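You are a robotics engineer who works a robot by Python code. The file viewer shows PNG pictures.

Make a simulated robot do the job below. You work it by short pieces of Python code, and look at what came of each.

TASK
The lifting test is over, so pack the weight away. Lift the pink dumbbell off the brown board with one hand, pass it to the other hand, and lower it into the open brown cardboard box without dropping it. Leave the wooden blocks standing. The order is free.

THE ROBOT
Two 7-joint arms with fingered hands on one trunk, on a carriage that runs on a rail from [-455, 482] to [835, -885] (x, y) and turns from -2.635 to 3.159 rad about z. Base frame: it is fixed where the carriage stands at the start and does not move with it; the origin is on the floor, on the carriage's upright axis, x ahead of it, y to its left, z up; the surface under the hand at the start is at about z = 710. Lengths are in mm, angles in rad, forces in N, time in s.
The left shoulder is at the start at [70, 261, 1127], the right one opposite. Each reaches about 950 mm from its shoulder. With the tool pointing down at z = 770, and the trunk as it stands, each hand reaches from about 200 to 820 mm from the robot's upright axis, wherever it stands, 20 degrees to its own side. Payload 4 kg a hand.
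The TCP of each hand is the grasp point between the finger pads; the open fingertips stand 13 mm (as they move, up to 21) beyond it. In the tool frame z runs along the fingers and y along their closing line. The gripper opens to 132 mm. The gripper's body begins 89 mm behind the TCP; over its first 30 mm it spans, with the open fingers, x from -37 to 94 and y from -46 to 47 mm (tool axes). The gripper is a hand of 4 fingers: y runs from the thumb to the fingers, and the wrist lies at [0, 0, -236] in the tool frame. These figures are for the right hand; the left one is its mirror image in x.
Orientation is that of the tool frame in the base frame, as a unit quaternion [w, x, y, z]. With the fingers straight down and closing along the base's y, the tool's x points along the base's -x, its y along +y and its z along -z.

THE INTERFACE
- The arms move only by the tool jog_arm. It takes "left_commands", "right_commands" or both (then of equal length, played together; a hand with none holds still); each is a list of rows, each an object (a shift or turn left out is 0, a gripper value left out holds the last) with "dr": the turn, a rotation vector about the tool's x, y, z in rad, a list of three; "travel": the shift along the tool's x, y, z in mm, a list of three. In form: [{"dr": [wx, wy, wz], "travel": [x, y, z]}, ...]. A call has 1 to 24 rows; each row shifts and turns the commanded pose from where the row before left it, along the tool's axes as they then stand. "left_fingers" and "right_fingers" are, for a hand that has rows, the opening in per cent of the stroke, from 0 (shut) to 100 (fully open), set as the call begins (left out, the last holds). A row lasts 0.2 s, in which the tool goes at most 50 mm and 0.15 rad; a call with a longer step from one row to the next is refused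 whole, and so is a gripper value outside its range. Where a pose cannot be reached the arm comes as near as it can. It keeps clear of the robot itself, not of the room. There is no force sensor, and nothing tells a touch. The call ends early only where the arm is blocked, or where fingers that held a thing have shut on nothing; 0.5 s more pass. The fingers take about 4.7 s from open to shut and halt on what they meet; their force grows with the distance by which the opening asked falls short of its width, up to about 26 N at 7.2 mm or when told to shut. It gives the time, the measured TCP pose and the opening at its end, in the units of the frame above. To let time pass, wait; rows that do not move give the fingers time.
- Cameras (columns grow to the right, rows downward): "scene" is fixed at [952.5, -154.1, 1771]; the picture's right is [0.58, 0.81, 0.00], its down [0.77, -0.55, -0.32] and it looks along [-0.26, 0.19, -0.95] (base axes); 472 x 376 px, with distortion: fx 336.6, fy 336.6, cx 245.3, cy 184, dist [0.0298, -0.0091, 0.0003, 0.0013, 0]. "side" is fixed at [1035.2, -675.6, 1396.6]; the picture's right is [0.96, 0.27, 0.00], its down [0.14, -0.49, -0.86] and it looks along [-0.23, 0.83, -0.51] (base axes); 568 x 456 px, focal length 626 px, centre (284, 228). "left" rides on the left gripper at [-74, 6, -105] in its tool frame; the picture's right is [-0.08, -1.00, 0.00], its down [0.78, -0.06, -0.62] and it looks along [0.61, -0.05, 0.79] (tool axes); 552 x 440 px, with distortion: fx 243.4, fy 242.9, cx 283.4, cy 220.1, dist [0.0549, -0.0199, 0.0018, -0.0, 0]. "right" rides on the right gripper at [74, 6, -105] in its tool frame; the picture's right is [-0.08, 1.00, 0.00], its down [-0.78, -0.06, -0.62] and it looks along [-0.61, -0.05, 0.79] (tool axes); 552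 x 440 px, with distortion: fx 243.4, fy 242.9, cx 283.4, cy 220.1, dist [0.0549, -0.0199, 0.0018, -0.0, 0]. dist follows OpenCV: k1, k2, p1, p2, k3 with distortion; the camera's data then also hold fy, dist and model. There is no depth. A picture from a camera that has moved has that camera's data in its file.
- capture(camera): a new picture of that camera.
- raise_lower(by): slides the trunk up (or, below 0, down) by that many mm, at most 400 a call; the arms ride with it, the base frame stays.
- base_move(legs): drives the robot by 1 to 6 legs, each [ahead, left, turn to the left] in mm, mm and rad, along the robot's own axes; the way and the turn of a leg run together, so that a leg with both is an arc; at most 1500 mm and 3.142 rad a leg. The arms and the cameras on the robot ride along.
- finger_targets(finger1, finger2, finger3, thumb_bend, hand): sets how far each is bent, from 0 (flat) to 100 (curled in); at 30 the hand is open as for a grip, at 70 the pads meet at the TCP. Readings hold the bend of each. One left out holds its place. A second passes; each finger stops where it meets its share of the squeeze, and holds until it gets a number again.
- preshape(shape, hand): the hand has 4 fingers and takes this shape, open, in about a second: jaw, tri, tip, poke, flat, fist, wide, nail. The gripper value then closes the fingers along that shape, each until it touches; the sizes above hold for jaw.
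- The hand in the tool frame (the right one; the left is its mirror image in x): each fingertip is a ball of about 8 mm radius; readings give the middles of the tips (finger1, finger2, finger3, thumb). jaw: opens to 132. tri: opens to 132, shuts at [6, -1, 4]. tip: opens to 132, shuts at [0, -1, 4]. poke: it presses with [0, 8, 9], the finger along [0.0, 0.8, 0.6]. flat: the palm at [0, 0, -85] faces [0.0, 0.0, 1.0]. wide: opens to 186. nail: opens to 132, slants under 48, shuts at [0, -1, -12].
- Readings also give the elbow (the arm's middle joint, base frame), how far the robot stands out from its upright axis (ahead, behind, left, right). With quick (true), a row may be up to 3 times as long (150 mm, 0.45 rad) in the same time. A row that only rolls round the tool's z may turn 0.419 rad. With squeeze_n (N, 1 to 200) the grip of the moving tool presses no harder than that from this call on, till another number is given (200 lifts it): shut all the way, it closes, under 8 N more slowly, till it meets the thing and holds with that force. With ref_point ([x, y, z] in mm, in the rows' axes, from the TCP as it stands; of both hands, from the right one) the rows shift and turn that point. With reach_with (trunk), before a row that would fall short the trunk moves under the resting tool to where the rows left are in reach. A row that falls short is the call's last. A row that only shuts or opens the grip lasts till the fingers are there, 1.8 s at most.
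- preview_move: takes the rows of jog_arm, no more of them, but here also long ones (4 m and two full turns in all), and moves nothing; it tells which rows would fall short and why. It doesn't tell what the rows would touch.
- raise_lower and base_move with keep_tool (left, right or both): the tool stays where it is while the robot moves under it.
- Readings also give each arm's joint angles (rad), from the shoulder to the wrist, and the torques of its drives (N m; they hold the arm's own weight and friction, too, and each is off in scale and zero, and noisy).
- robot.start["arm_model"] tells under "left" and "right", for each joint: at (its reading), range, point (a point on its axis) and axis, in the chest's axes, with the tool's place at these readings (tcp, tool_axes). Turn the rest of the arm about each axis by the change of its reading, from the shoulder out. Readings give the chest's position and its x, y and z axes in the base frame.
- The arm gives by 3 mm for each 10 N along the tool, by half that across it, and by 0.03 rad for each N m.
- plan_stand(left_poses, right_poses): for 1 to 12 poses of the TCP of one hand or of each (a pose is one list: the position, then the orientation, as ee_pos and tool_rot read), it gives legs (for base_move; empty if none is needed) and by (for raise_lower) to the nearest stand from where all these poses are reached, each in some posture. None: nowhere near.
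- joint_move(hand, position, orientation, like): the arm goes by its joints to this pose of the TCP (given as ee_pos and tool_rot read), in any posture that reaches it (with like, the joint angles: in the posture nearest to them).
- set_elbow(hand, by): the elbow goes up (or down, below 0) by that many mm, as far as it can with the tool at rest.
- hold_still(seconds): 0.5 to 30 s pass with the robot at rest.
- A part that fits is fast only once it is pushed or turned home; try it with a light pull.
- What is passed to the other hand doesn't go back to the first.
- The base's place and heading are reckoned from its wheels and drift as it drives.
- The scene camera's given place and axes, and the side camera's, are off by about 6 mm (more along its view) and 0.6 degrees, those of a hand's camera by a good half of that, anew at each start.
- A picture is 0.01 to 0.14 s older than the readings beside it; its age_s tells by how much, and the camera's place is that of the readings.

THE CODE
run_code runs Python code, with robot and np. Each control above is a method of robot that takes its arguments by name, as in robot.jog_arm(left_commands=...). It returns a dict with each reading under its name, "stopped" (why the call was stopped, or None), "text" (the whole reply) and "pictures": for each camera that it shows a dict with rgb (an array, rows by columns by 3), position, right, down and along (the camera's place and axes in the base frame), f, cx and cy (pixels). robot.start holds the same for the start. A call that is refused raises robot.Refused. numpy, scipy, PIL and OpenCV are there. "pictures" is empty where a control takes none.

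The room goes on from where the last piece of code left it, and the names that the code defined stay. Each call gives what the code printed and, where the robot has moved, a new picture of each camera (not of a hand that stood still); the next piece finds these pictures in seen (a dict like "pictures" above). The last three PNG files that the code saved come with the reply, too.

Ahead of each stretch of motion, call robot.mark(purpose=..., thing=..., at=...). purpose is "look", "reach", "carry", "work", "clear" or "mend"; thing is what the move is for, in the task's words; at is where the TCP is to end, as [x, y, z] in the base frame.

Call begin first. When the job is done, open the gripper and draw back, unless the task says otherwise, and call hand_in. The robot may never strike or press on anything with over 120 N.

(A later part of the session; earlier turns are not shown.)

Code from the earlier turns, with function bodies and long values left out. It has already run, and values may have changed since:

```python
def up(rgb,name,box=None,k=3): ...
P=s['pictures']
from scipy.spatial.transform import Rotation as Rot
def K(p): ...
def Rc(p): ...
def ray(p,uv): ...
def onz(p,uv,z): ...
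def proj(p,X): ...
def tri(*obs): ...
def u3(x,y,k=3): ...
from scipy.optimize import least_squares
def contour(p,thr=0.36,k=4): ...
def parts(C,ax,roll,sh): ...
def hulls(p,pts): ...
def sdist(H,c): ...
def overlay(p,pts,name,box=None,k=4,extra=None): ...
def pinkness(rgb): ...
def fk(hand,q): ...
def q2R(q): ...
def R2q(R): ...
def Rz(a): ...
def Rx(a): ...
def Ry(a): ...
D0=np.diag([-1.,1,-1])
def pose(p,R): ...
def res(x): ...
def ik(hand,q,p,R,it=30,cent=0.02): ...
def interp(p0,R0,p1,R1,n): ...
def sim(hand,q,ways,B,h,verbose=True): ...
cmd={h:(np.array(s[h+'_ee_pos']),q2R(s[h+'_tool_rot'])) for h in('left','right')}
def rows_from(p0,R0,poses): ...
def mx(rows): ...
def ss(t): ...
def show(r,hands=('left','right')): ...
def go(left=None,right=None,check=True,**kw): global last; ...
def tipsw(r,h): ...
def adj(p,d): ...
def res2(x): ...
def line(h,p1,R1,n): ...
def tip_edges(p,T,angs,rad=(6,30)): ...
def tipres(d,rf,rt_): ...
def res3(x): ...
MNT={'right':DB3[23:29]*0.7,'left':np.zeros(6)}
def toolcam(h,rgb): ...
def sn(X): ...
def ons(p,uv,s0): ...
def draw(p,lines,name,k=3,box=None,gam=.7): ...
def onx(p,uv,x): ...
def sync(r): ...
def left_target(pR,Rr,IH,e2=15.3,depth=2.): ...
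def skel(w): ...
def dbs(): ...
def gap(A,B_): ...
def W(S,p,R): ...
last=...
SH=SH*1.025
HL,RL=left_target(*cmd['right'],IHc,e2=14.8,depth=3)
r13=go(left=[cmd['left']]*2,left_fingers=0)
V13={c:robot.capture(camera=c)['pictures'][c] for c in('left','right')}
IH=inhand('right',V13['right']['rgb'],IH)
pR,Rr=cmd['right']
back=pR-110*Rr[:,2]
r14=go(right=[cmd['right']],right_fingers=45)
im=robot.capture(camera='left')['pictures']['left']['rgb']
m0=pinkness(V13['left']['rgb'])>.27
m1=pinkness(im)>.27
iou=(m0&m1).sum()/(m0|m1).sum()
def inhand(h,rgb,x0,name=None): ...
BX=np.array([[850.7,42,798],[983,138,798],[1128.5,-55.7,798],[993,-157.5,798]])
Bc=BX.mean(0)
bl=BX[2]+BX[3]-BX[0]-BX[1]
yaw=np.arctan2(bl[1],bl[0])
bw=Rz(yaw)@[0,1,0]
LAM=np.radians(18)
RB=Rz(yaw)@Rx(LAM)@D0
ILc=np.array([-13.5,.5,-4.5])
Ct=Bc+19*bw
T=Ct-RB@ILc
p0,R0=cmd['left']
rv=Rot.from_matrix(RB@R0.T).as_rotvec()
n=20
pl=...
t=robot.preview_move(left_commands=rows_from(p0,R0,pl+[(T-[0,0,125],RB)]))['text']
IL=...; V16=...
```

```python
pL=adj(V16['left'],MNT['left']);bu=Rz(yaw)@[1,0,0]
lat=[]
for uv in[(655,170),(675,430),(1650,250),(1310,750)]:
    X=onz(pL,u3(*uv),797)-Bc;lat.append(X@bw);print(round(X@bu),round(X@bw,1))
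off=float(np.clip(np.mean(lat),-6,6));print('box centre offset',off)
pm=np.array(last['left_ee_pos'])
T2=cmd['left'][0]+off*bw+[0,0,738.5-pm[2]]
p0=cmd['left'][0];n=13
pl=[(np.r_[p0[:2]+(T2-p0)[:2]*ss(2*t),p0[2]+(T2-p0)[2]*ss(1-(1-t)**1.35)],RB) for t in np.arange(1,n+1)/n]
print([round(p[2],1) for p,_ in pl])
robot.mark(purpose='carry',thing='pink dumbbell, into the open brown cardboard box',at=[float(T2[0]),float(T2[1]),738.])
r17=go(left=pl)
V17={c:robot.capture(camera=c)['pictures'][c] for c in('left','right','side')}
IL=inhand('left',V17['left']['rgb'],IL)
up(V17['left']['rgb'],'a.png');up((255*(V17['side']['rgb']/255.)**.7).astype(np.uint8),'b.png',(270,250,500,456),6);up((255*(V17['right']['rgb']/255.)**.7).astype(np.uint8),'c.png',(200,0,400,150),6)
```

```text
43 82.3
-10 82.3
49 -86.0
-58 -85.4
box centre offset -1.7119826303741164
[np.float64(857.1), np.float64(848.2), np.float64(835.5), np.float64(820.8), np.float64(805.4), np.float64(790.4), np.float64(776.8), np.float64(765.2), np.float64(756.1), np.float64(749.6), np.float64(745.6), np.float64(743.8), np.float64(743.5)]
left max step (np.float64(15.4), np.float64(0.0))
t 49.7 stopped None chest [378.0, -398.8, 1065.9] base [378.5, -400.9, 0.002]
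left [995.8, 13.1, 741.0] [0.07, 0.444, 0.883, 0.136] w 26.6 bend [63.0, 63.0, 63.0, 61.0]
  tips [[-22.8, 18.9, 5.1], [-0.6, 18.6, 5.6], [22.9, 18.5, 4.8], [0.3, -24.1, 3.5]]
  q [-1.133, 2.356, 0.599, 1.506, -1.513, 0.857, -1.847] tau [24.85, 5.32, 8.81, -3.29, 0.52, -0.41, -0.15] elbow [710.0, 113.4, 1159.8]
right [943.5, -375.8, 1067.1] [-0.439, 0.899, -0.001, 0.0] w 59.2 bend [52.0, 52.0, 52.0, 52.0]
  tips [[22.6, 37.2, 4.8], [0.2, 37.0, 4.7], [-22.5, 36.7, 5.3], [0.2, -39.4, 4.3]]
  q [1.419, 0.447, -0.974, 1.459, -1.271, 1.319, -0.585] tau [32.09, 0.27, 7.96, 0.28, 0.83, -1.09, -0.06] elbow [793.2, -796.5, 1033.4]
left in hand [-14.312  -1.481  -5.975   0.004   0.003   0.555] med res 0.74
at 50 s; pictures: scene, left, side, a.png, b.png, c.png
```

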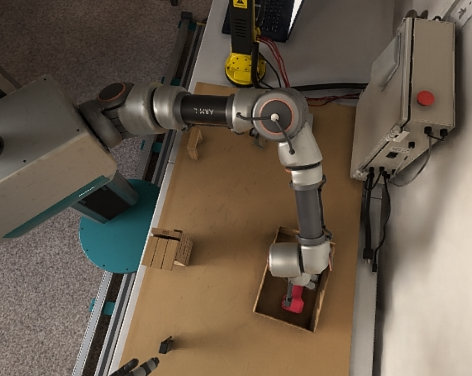

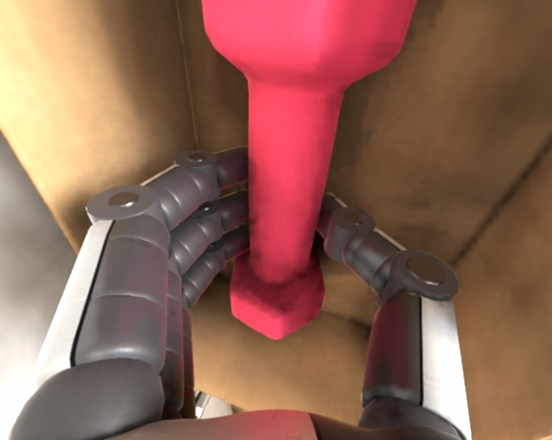

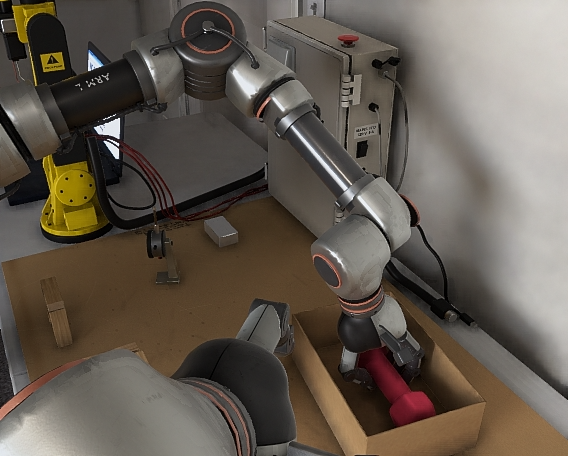

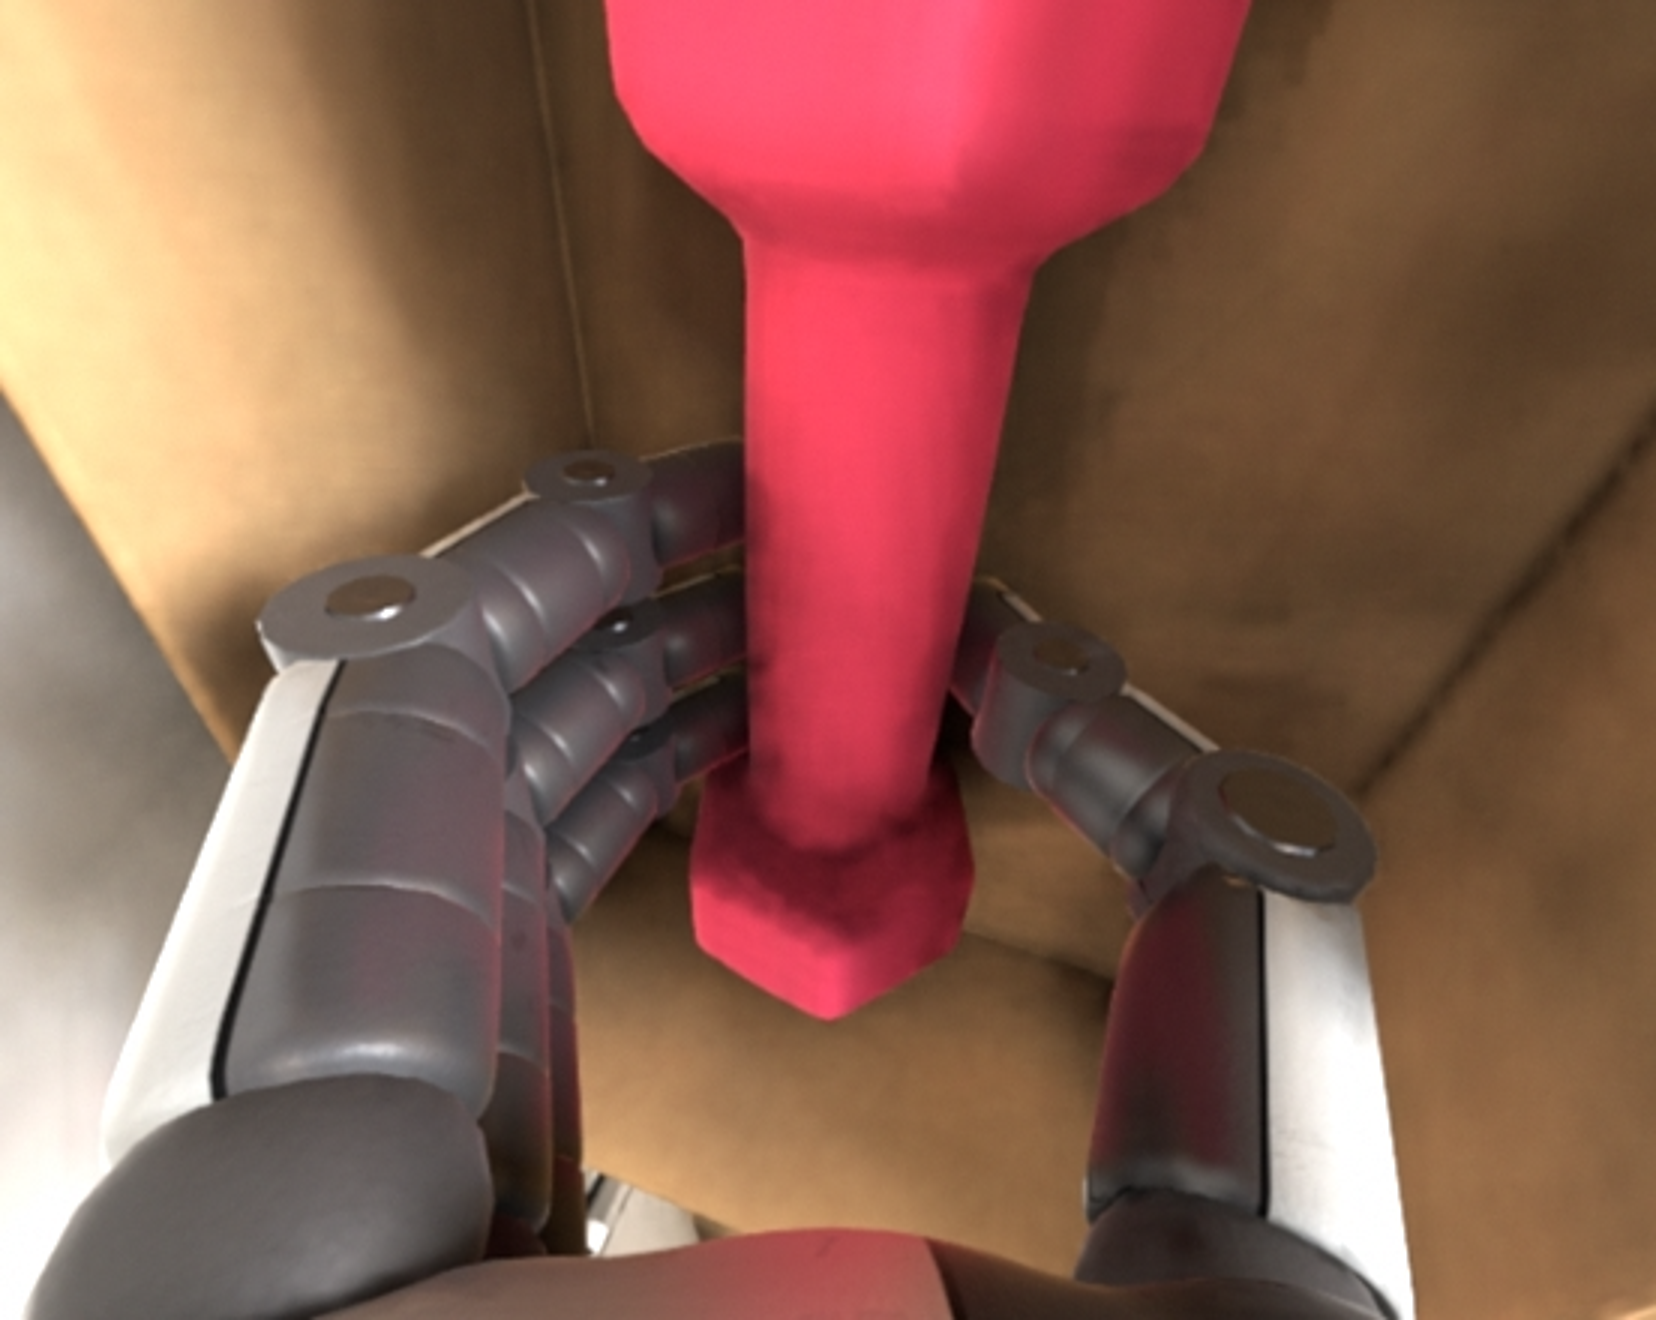

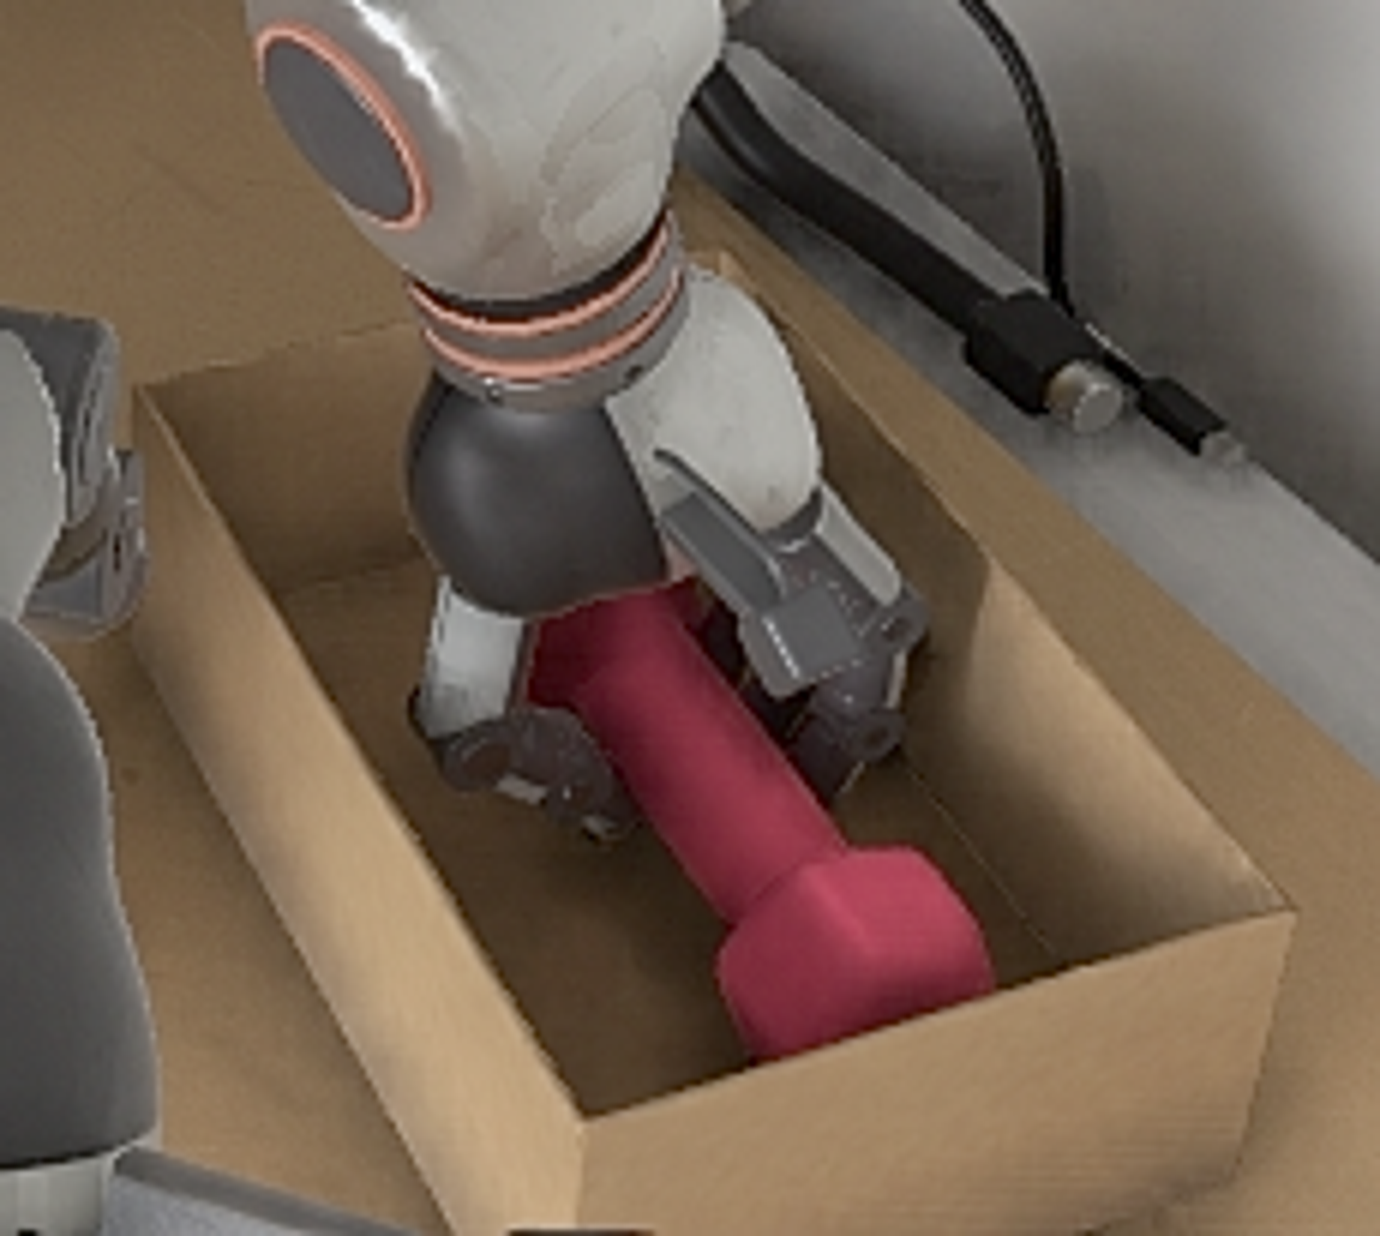

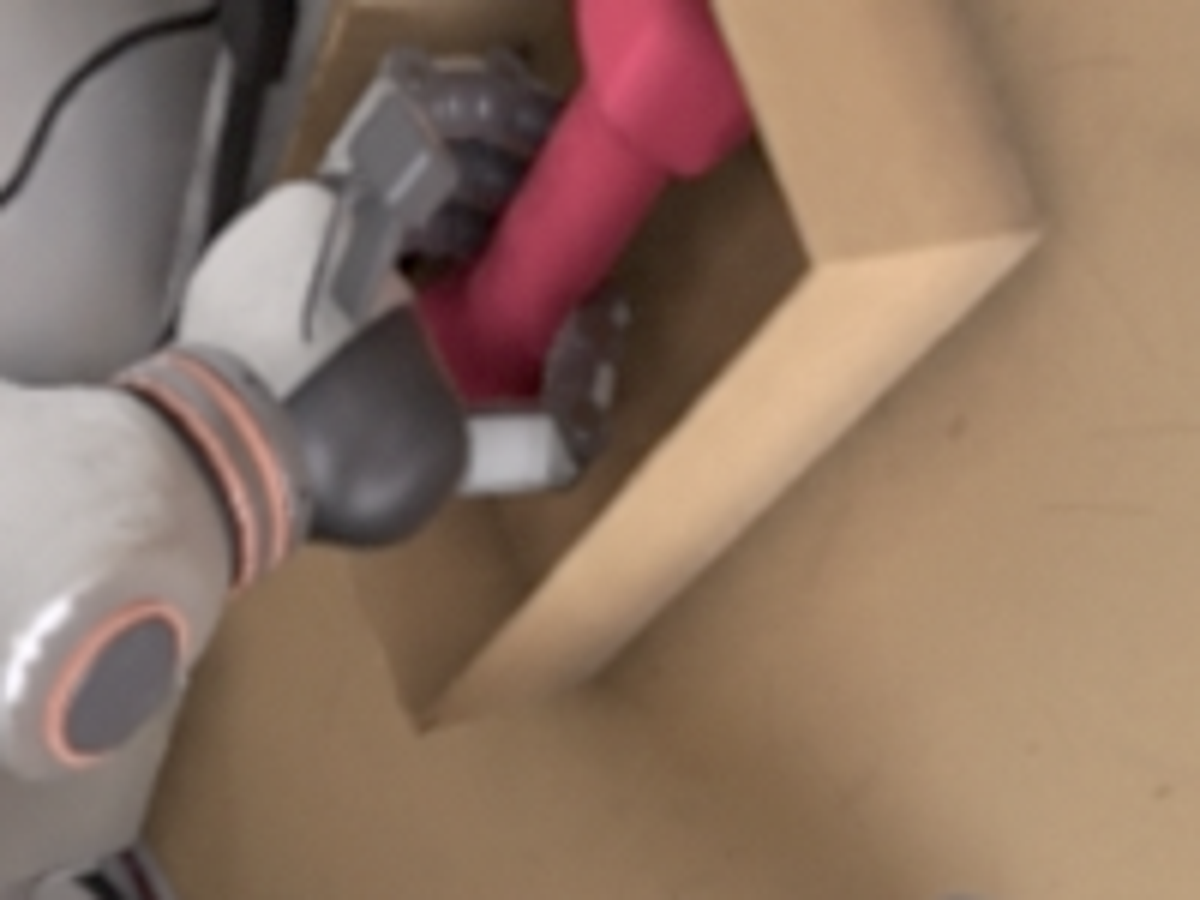

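```python
r18=go(left=line('left',cmd['left'][0]-[0,0,4],RB,2))
IL=inhand('left',robot.capture(camera='left')['pictures']['left']['rgb'],IL)
pc,_,pts_,axs_=fk('left',r18['left_joint angles']);print('torque of 9 N',(np.cross(axs_,pc-pts_)@[0,0,9]/1000).round(2))
```

```text
left max step (np.float64(2.0), np.float64(0.0))
t 50.4 stopped None chest [377.0, -399.2, 1067.1] base [378.5, -400.9, 0.002]
left [995.9, 12.9, 740.6] [0.071, 0.444, 0.882, 0.137] w 25.6 bend [63.0, 63.0, 63.0, 61.0]
  tips [[-22.8, 18.9, 5.1], [-0.6, 18.6, 5.6], [22.9, 18.5, 4.8], [0.3, -24.1, 3.5]]
  q [-1.136, 2.358, 0.599, 1.504, -1.515, 0.853, -1.845] tau [20.43, 5.62, 7.15, -2.48, 0.6, -0.54, -0.15] elbow [707.3, 113.2, 1155.3]
right [941.3, -376.1, 1067.1] [-0.438, 0.899, 0.0, 0.0] w 59.2 bend [52.0, 52.0, 52.0, 52.0]
  tips [[22.6, 37.2, 4.8], [0.2, 37.0, 4.7], [-22.5, 36.7, 5.3], [0.2, -39.4, 4.3]]
  q [1.419, 0.447, -0.974, 1.459, -1.271, 1.319, -0.585] tau [30.71, 0.58, 7.99, 0.37, 0.84, -1.15, -0.11] elbow [793.2, -796.5, 1033.4]
left in hand [-14.287  -1.385  -6.263   0.004   0.003   0.552] med res 0.78
torque of 9 N [ 4.95  0.57  2.62 -1.25 -0.02 -0.19 -0.  ]
at 50 s; pictures: scene, side
```

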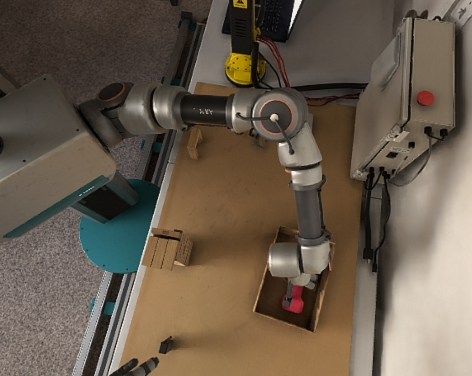

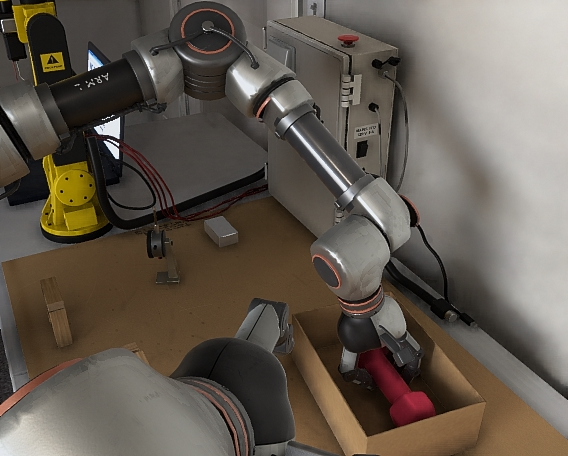

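```python
robot.mark(purpose='clear',thing='pink dumbbell in the box',at=[975.,0.,930.])
r19=go(left=[cmd['left']],left_fingers=44)
IL=inhand('left',robot.capture(camera='left')['pictures']['left']['rgb'],IL+[0,-4,2,0,0,0],'a.png')
pm=np.array(r19['left_ee_pos']);Rm=q2R(r19['left_tool_rot']);Cw=pm+Rm@IL[:3];print('dumbbell',Cw,'in box',(Cw-Bc)@bu,(Cw-Bc)@bw)
Dm=W(dbs(),Cw,Rm)
for sh in(0,3,6,9):
    g=[];wl=[]
    for dz in range(0,70,5):
        S=W(skel(58),pm+[0,0,dz]-bw*sh*min(1,dz/15),Rm);g.append(gap(S,Dm))
        lo=S[S[:,2]-S[:,3]<800];l=(lo[:,:3]-Bc)@bw;wl.append([(l-lo[:,3]).min()+84,80.5-(l+lo[:,3]).max()])
    print(sh,np.array(g),np.min(wl,0).round(1))
```

```text
left max step (np.float64(0.0), np.float64(0.0))
t 52.1 stopped None chest [376.9, -399.5, 1067.0] base [378.5, -400.9, 0.002]
left [995.1, 11.5, 740.5] [0.07, 0.445, 0.882, 0.138] w 58.4 bend [53.0, 53.0, 53.0, 52.0]
  tips [[-23.1, 36.2, 4.9], [-0.4, 36.2, 5.1], [22.9, 35.3, 5.9], [-0.3, -37.8, 3.2]]
  q [-1.134, 2.358, 0.597, 1.506, -1.515, 0.855, -1.843] tau [19.94, 5.05, 5.83, -3.09, 0.07, -0.35, 0.03] elbow [707.3, 113.2, 1155.3]
right [941.1, -376.3, 1067.1] [-0.439, 0.899, -0.001, 0.0] w 59.2 bend [52.0, 52.0, 52.0, 52.0]
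  tips [[22.6, 37.2, 4.8], [0.2, 37.0, 4.7], [-22.5, 36.7, 5.3], [0.2, -39.4, 4.3]]
  q [1.419, 0.447, -0.974, 1.459, -1.271, 1.319, -0.585] tau [31.15, 0.39, 8.15, 0.14, 0.84, -1.08, -0.09] elbow [793.2, -796.5, 1033.4]
left in hand [-13.872  -6.39   -5.009  -0.001   0.001   0.657] med res 0.69
dumbbell [997.21433782  -4.18149729 743.32465363] in box 1.6464096810160374 9.222390178710524
0 [ 5.5  3.1  1.3  0.3  0.3  1.2  2.9  5.3  8.2 11.6 15.3 19.2 23.4 27.7] [18.4 13.2]
3 [ 5.5  4.   3.2  3.3  3.3  4.1  5.6  7.8 10.6 13.8 17.3 21.1 25.1 29.2] [15.4 13.2]
6 [ 5.5  4.9  5.2  6.3  6.3  7.   8.4 10.5 13.  16.  19.4 23.  26.8 30.9] [12.4 13.2]
9 [ 5.5  5.8  7.1  9.3  9.3  9.9 11.2 13.1 15.5 18.4 21.6 25.  28.7 32.6] [ 9.4 13.2]
at 52 s; pictures: scene, left, side, a.png
```

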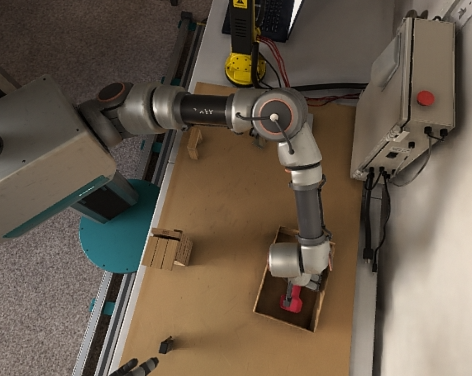

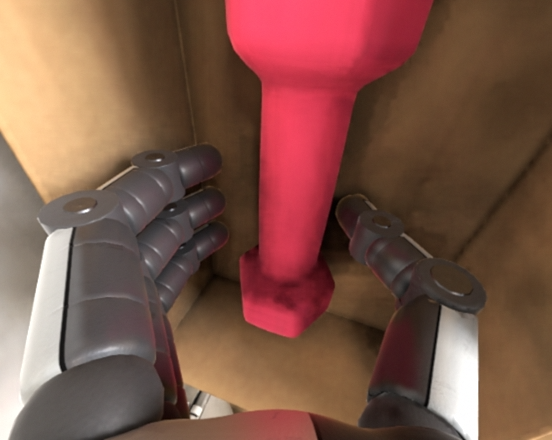

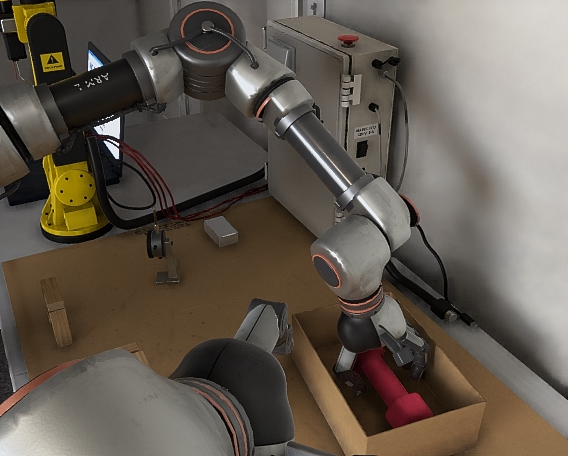

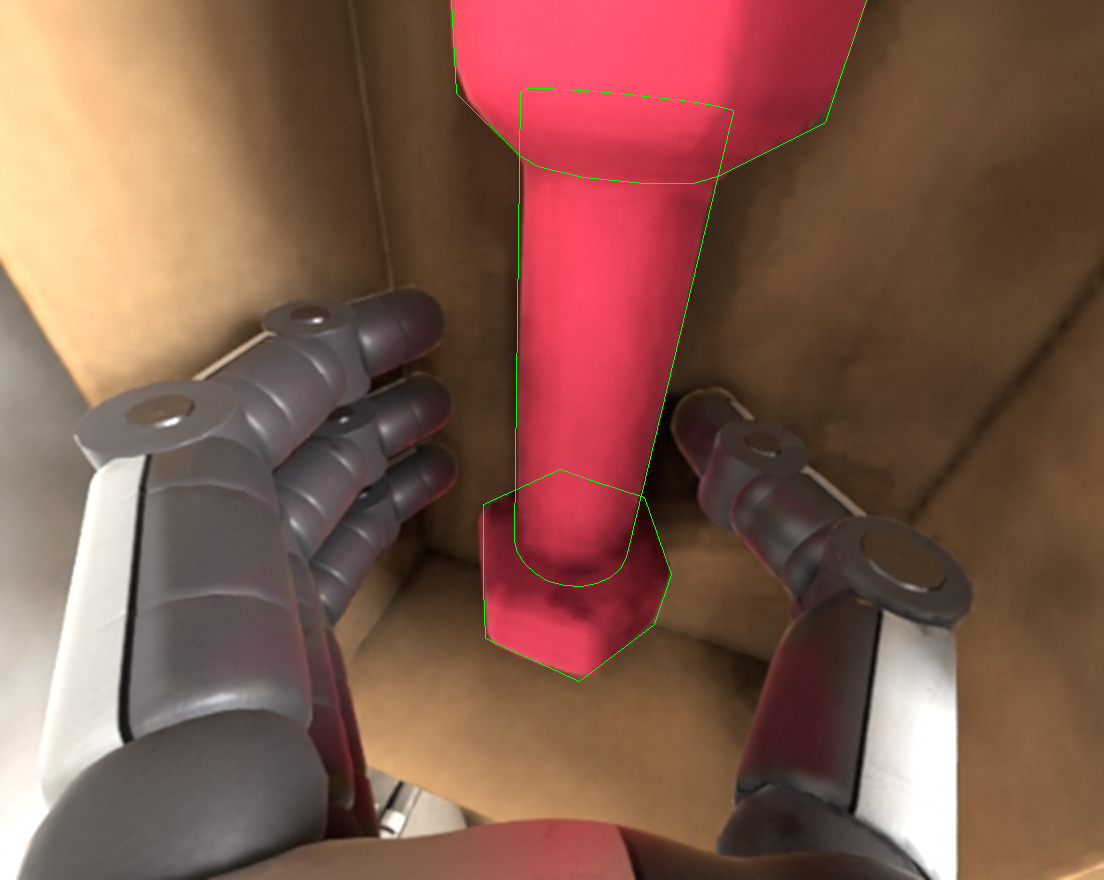

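```python
p0=cmd['left'][0];n=12;pl=[]
for t in np.arange(1,n+1)/n:
    dz=205*ss(t**1.15);pl.append((p0+[0,0,dz]-bw*(6.5*min(1,dz/14)+45*ss((dz-90)/115)),RB))
robot.mark(purpose='clear',thing='pink dumbbell in the box',at=[float(v) for v in pl[-1][0]])
r20=go(left=pl)
VF={c:robot.capture(camera=c)['pictures'][c] for c in('scene','side','right')}
up(np.hstack([P['scene']['rgb'][80:,120:380],VF['scene']['rgb'][80:,120:380]]),'a.png');up(VF['side']['rgb'],'b.png',None,2)
```

```text
left max step (np.float64(29.8), np.float64(0.0))
t 55.4 stopped None chest [376.2, -398.4, 1065.1] base [378.5, -400.9, 0.002]
left [955.4, -16.6, 943.0] [0.07, 0.445, 0.881, 0.14] w 57.8 bend [53.0, 53.0, 53.0, 52.0]
  tips [[-23.1, 36.2, 4.9], [-0.4, 36.2, 5.1], [22.9, 35.3, 5.9], [-0.3, -37.8, 3.2]]
  q [-0.698, 2.3, 0.63, 1.688, -1.351, 1.211, -1.901] tau [17.35, 8.18, 7.63, -4.17, 0.42, -0.26, -0.05] elbow [634.8, 127.7, 1251.5]
right [941.6, -376.1, 1067.0] [-0.438, 0.899, 0.001, 0.0] w 59.2 bend [52.0, 52.0, 52.0, 52.0]
  tips [[22.6, 37.2, 4.8], [0.2, 37.0, 4.7], [-22.5, 36.7, 5.3], [0.2, -39.4, 4.3]]
  q [1.421, 0.447, -0.974, 1.457, -1.271, 1.319, -0.585] tau [31.85, 0.28, 7.94, 0.24, 0.86, -1.09, -0.08] elbow [793.2, -796.5, 1033.4]
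at 55 s; pictures: scene, left, side, a.png, b.png
```

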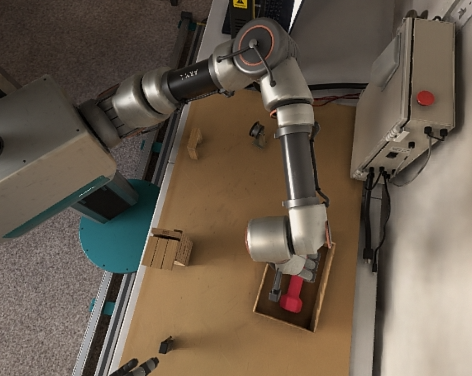

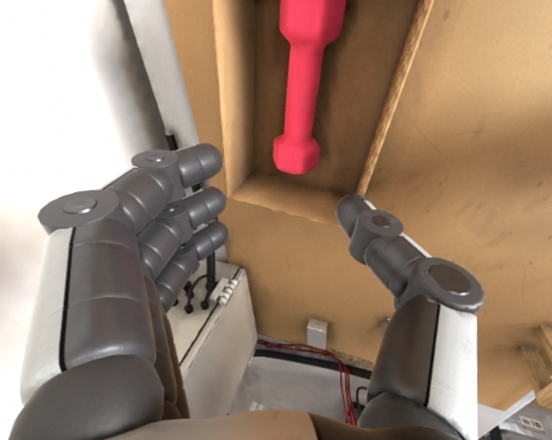

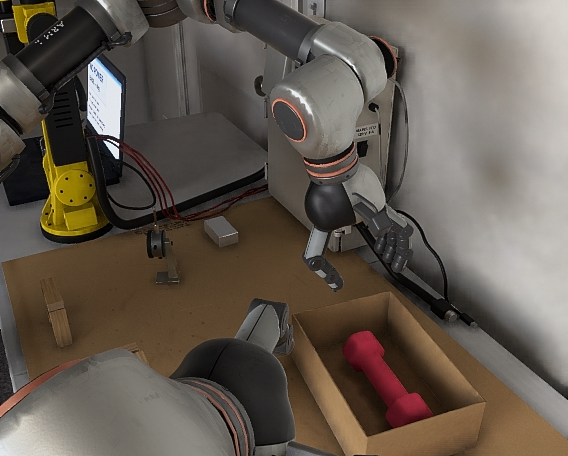

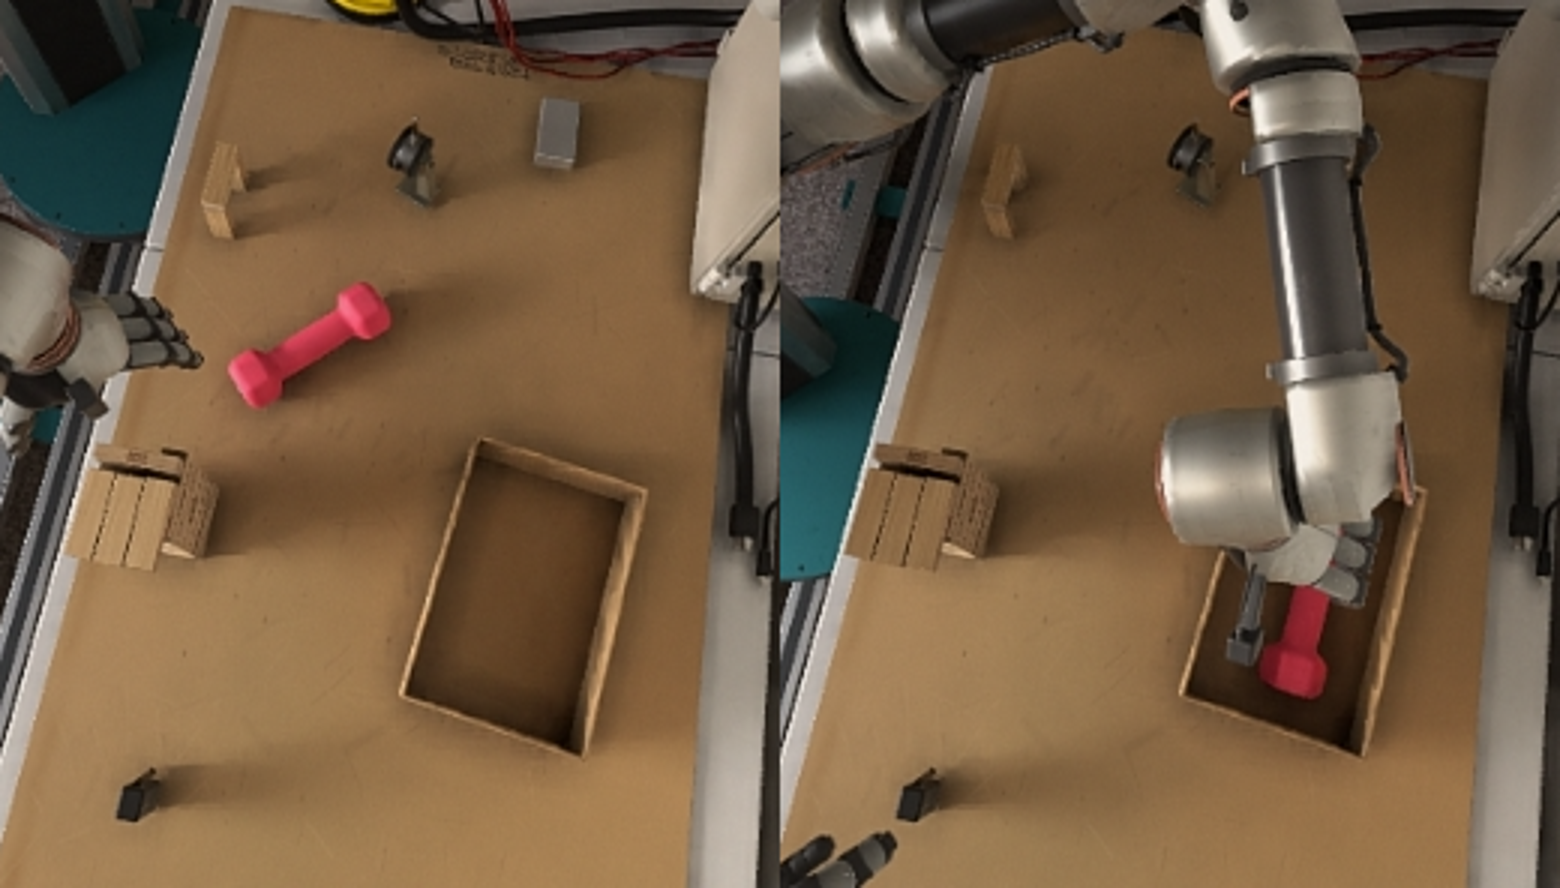

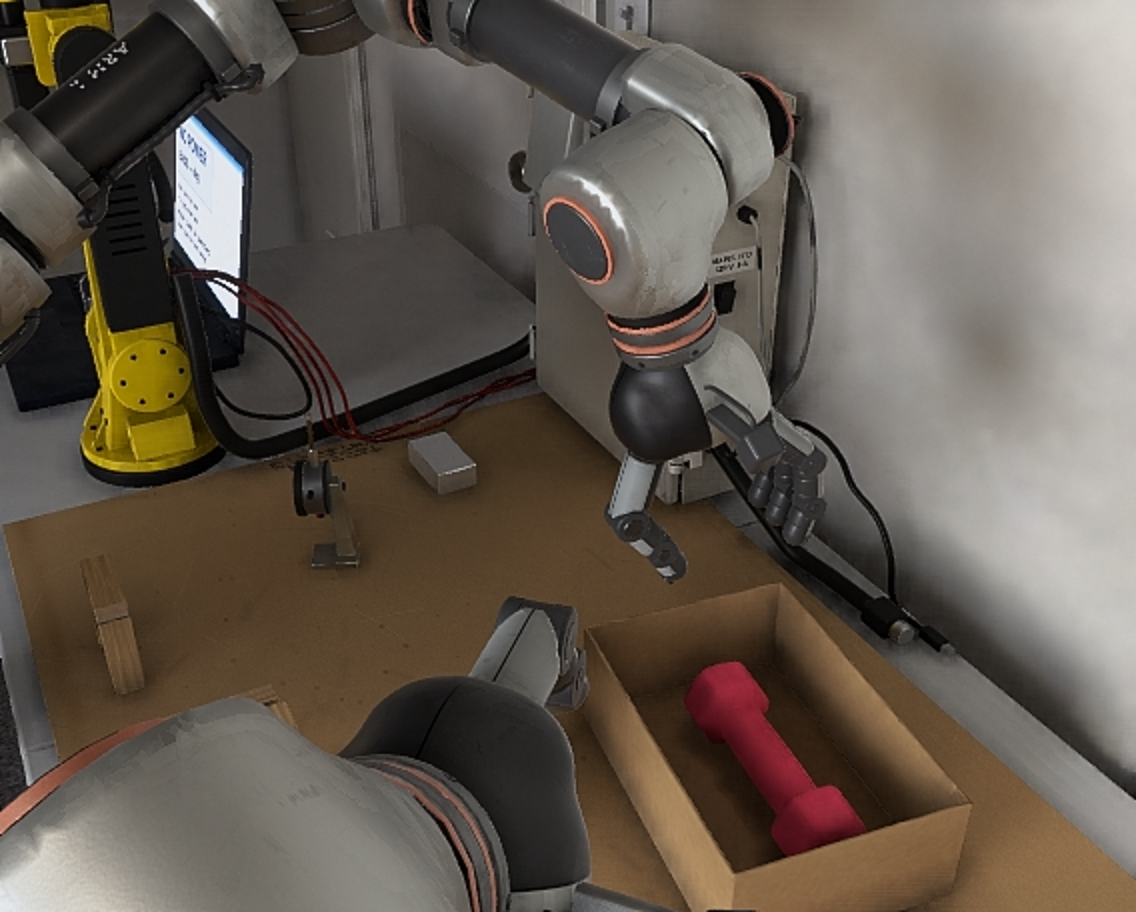

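Request:
hand_in()

```text
Handed in.
```

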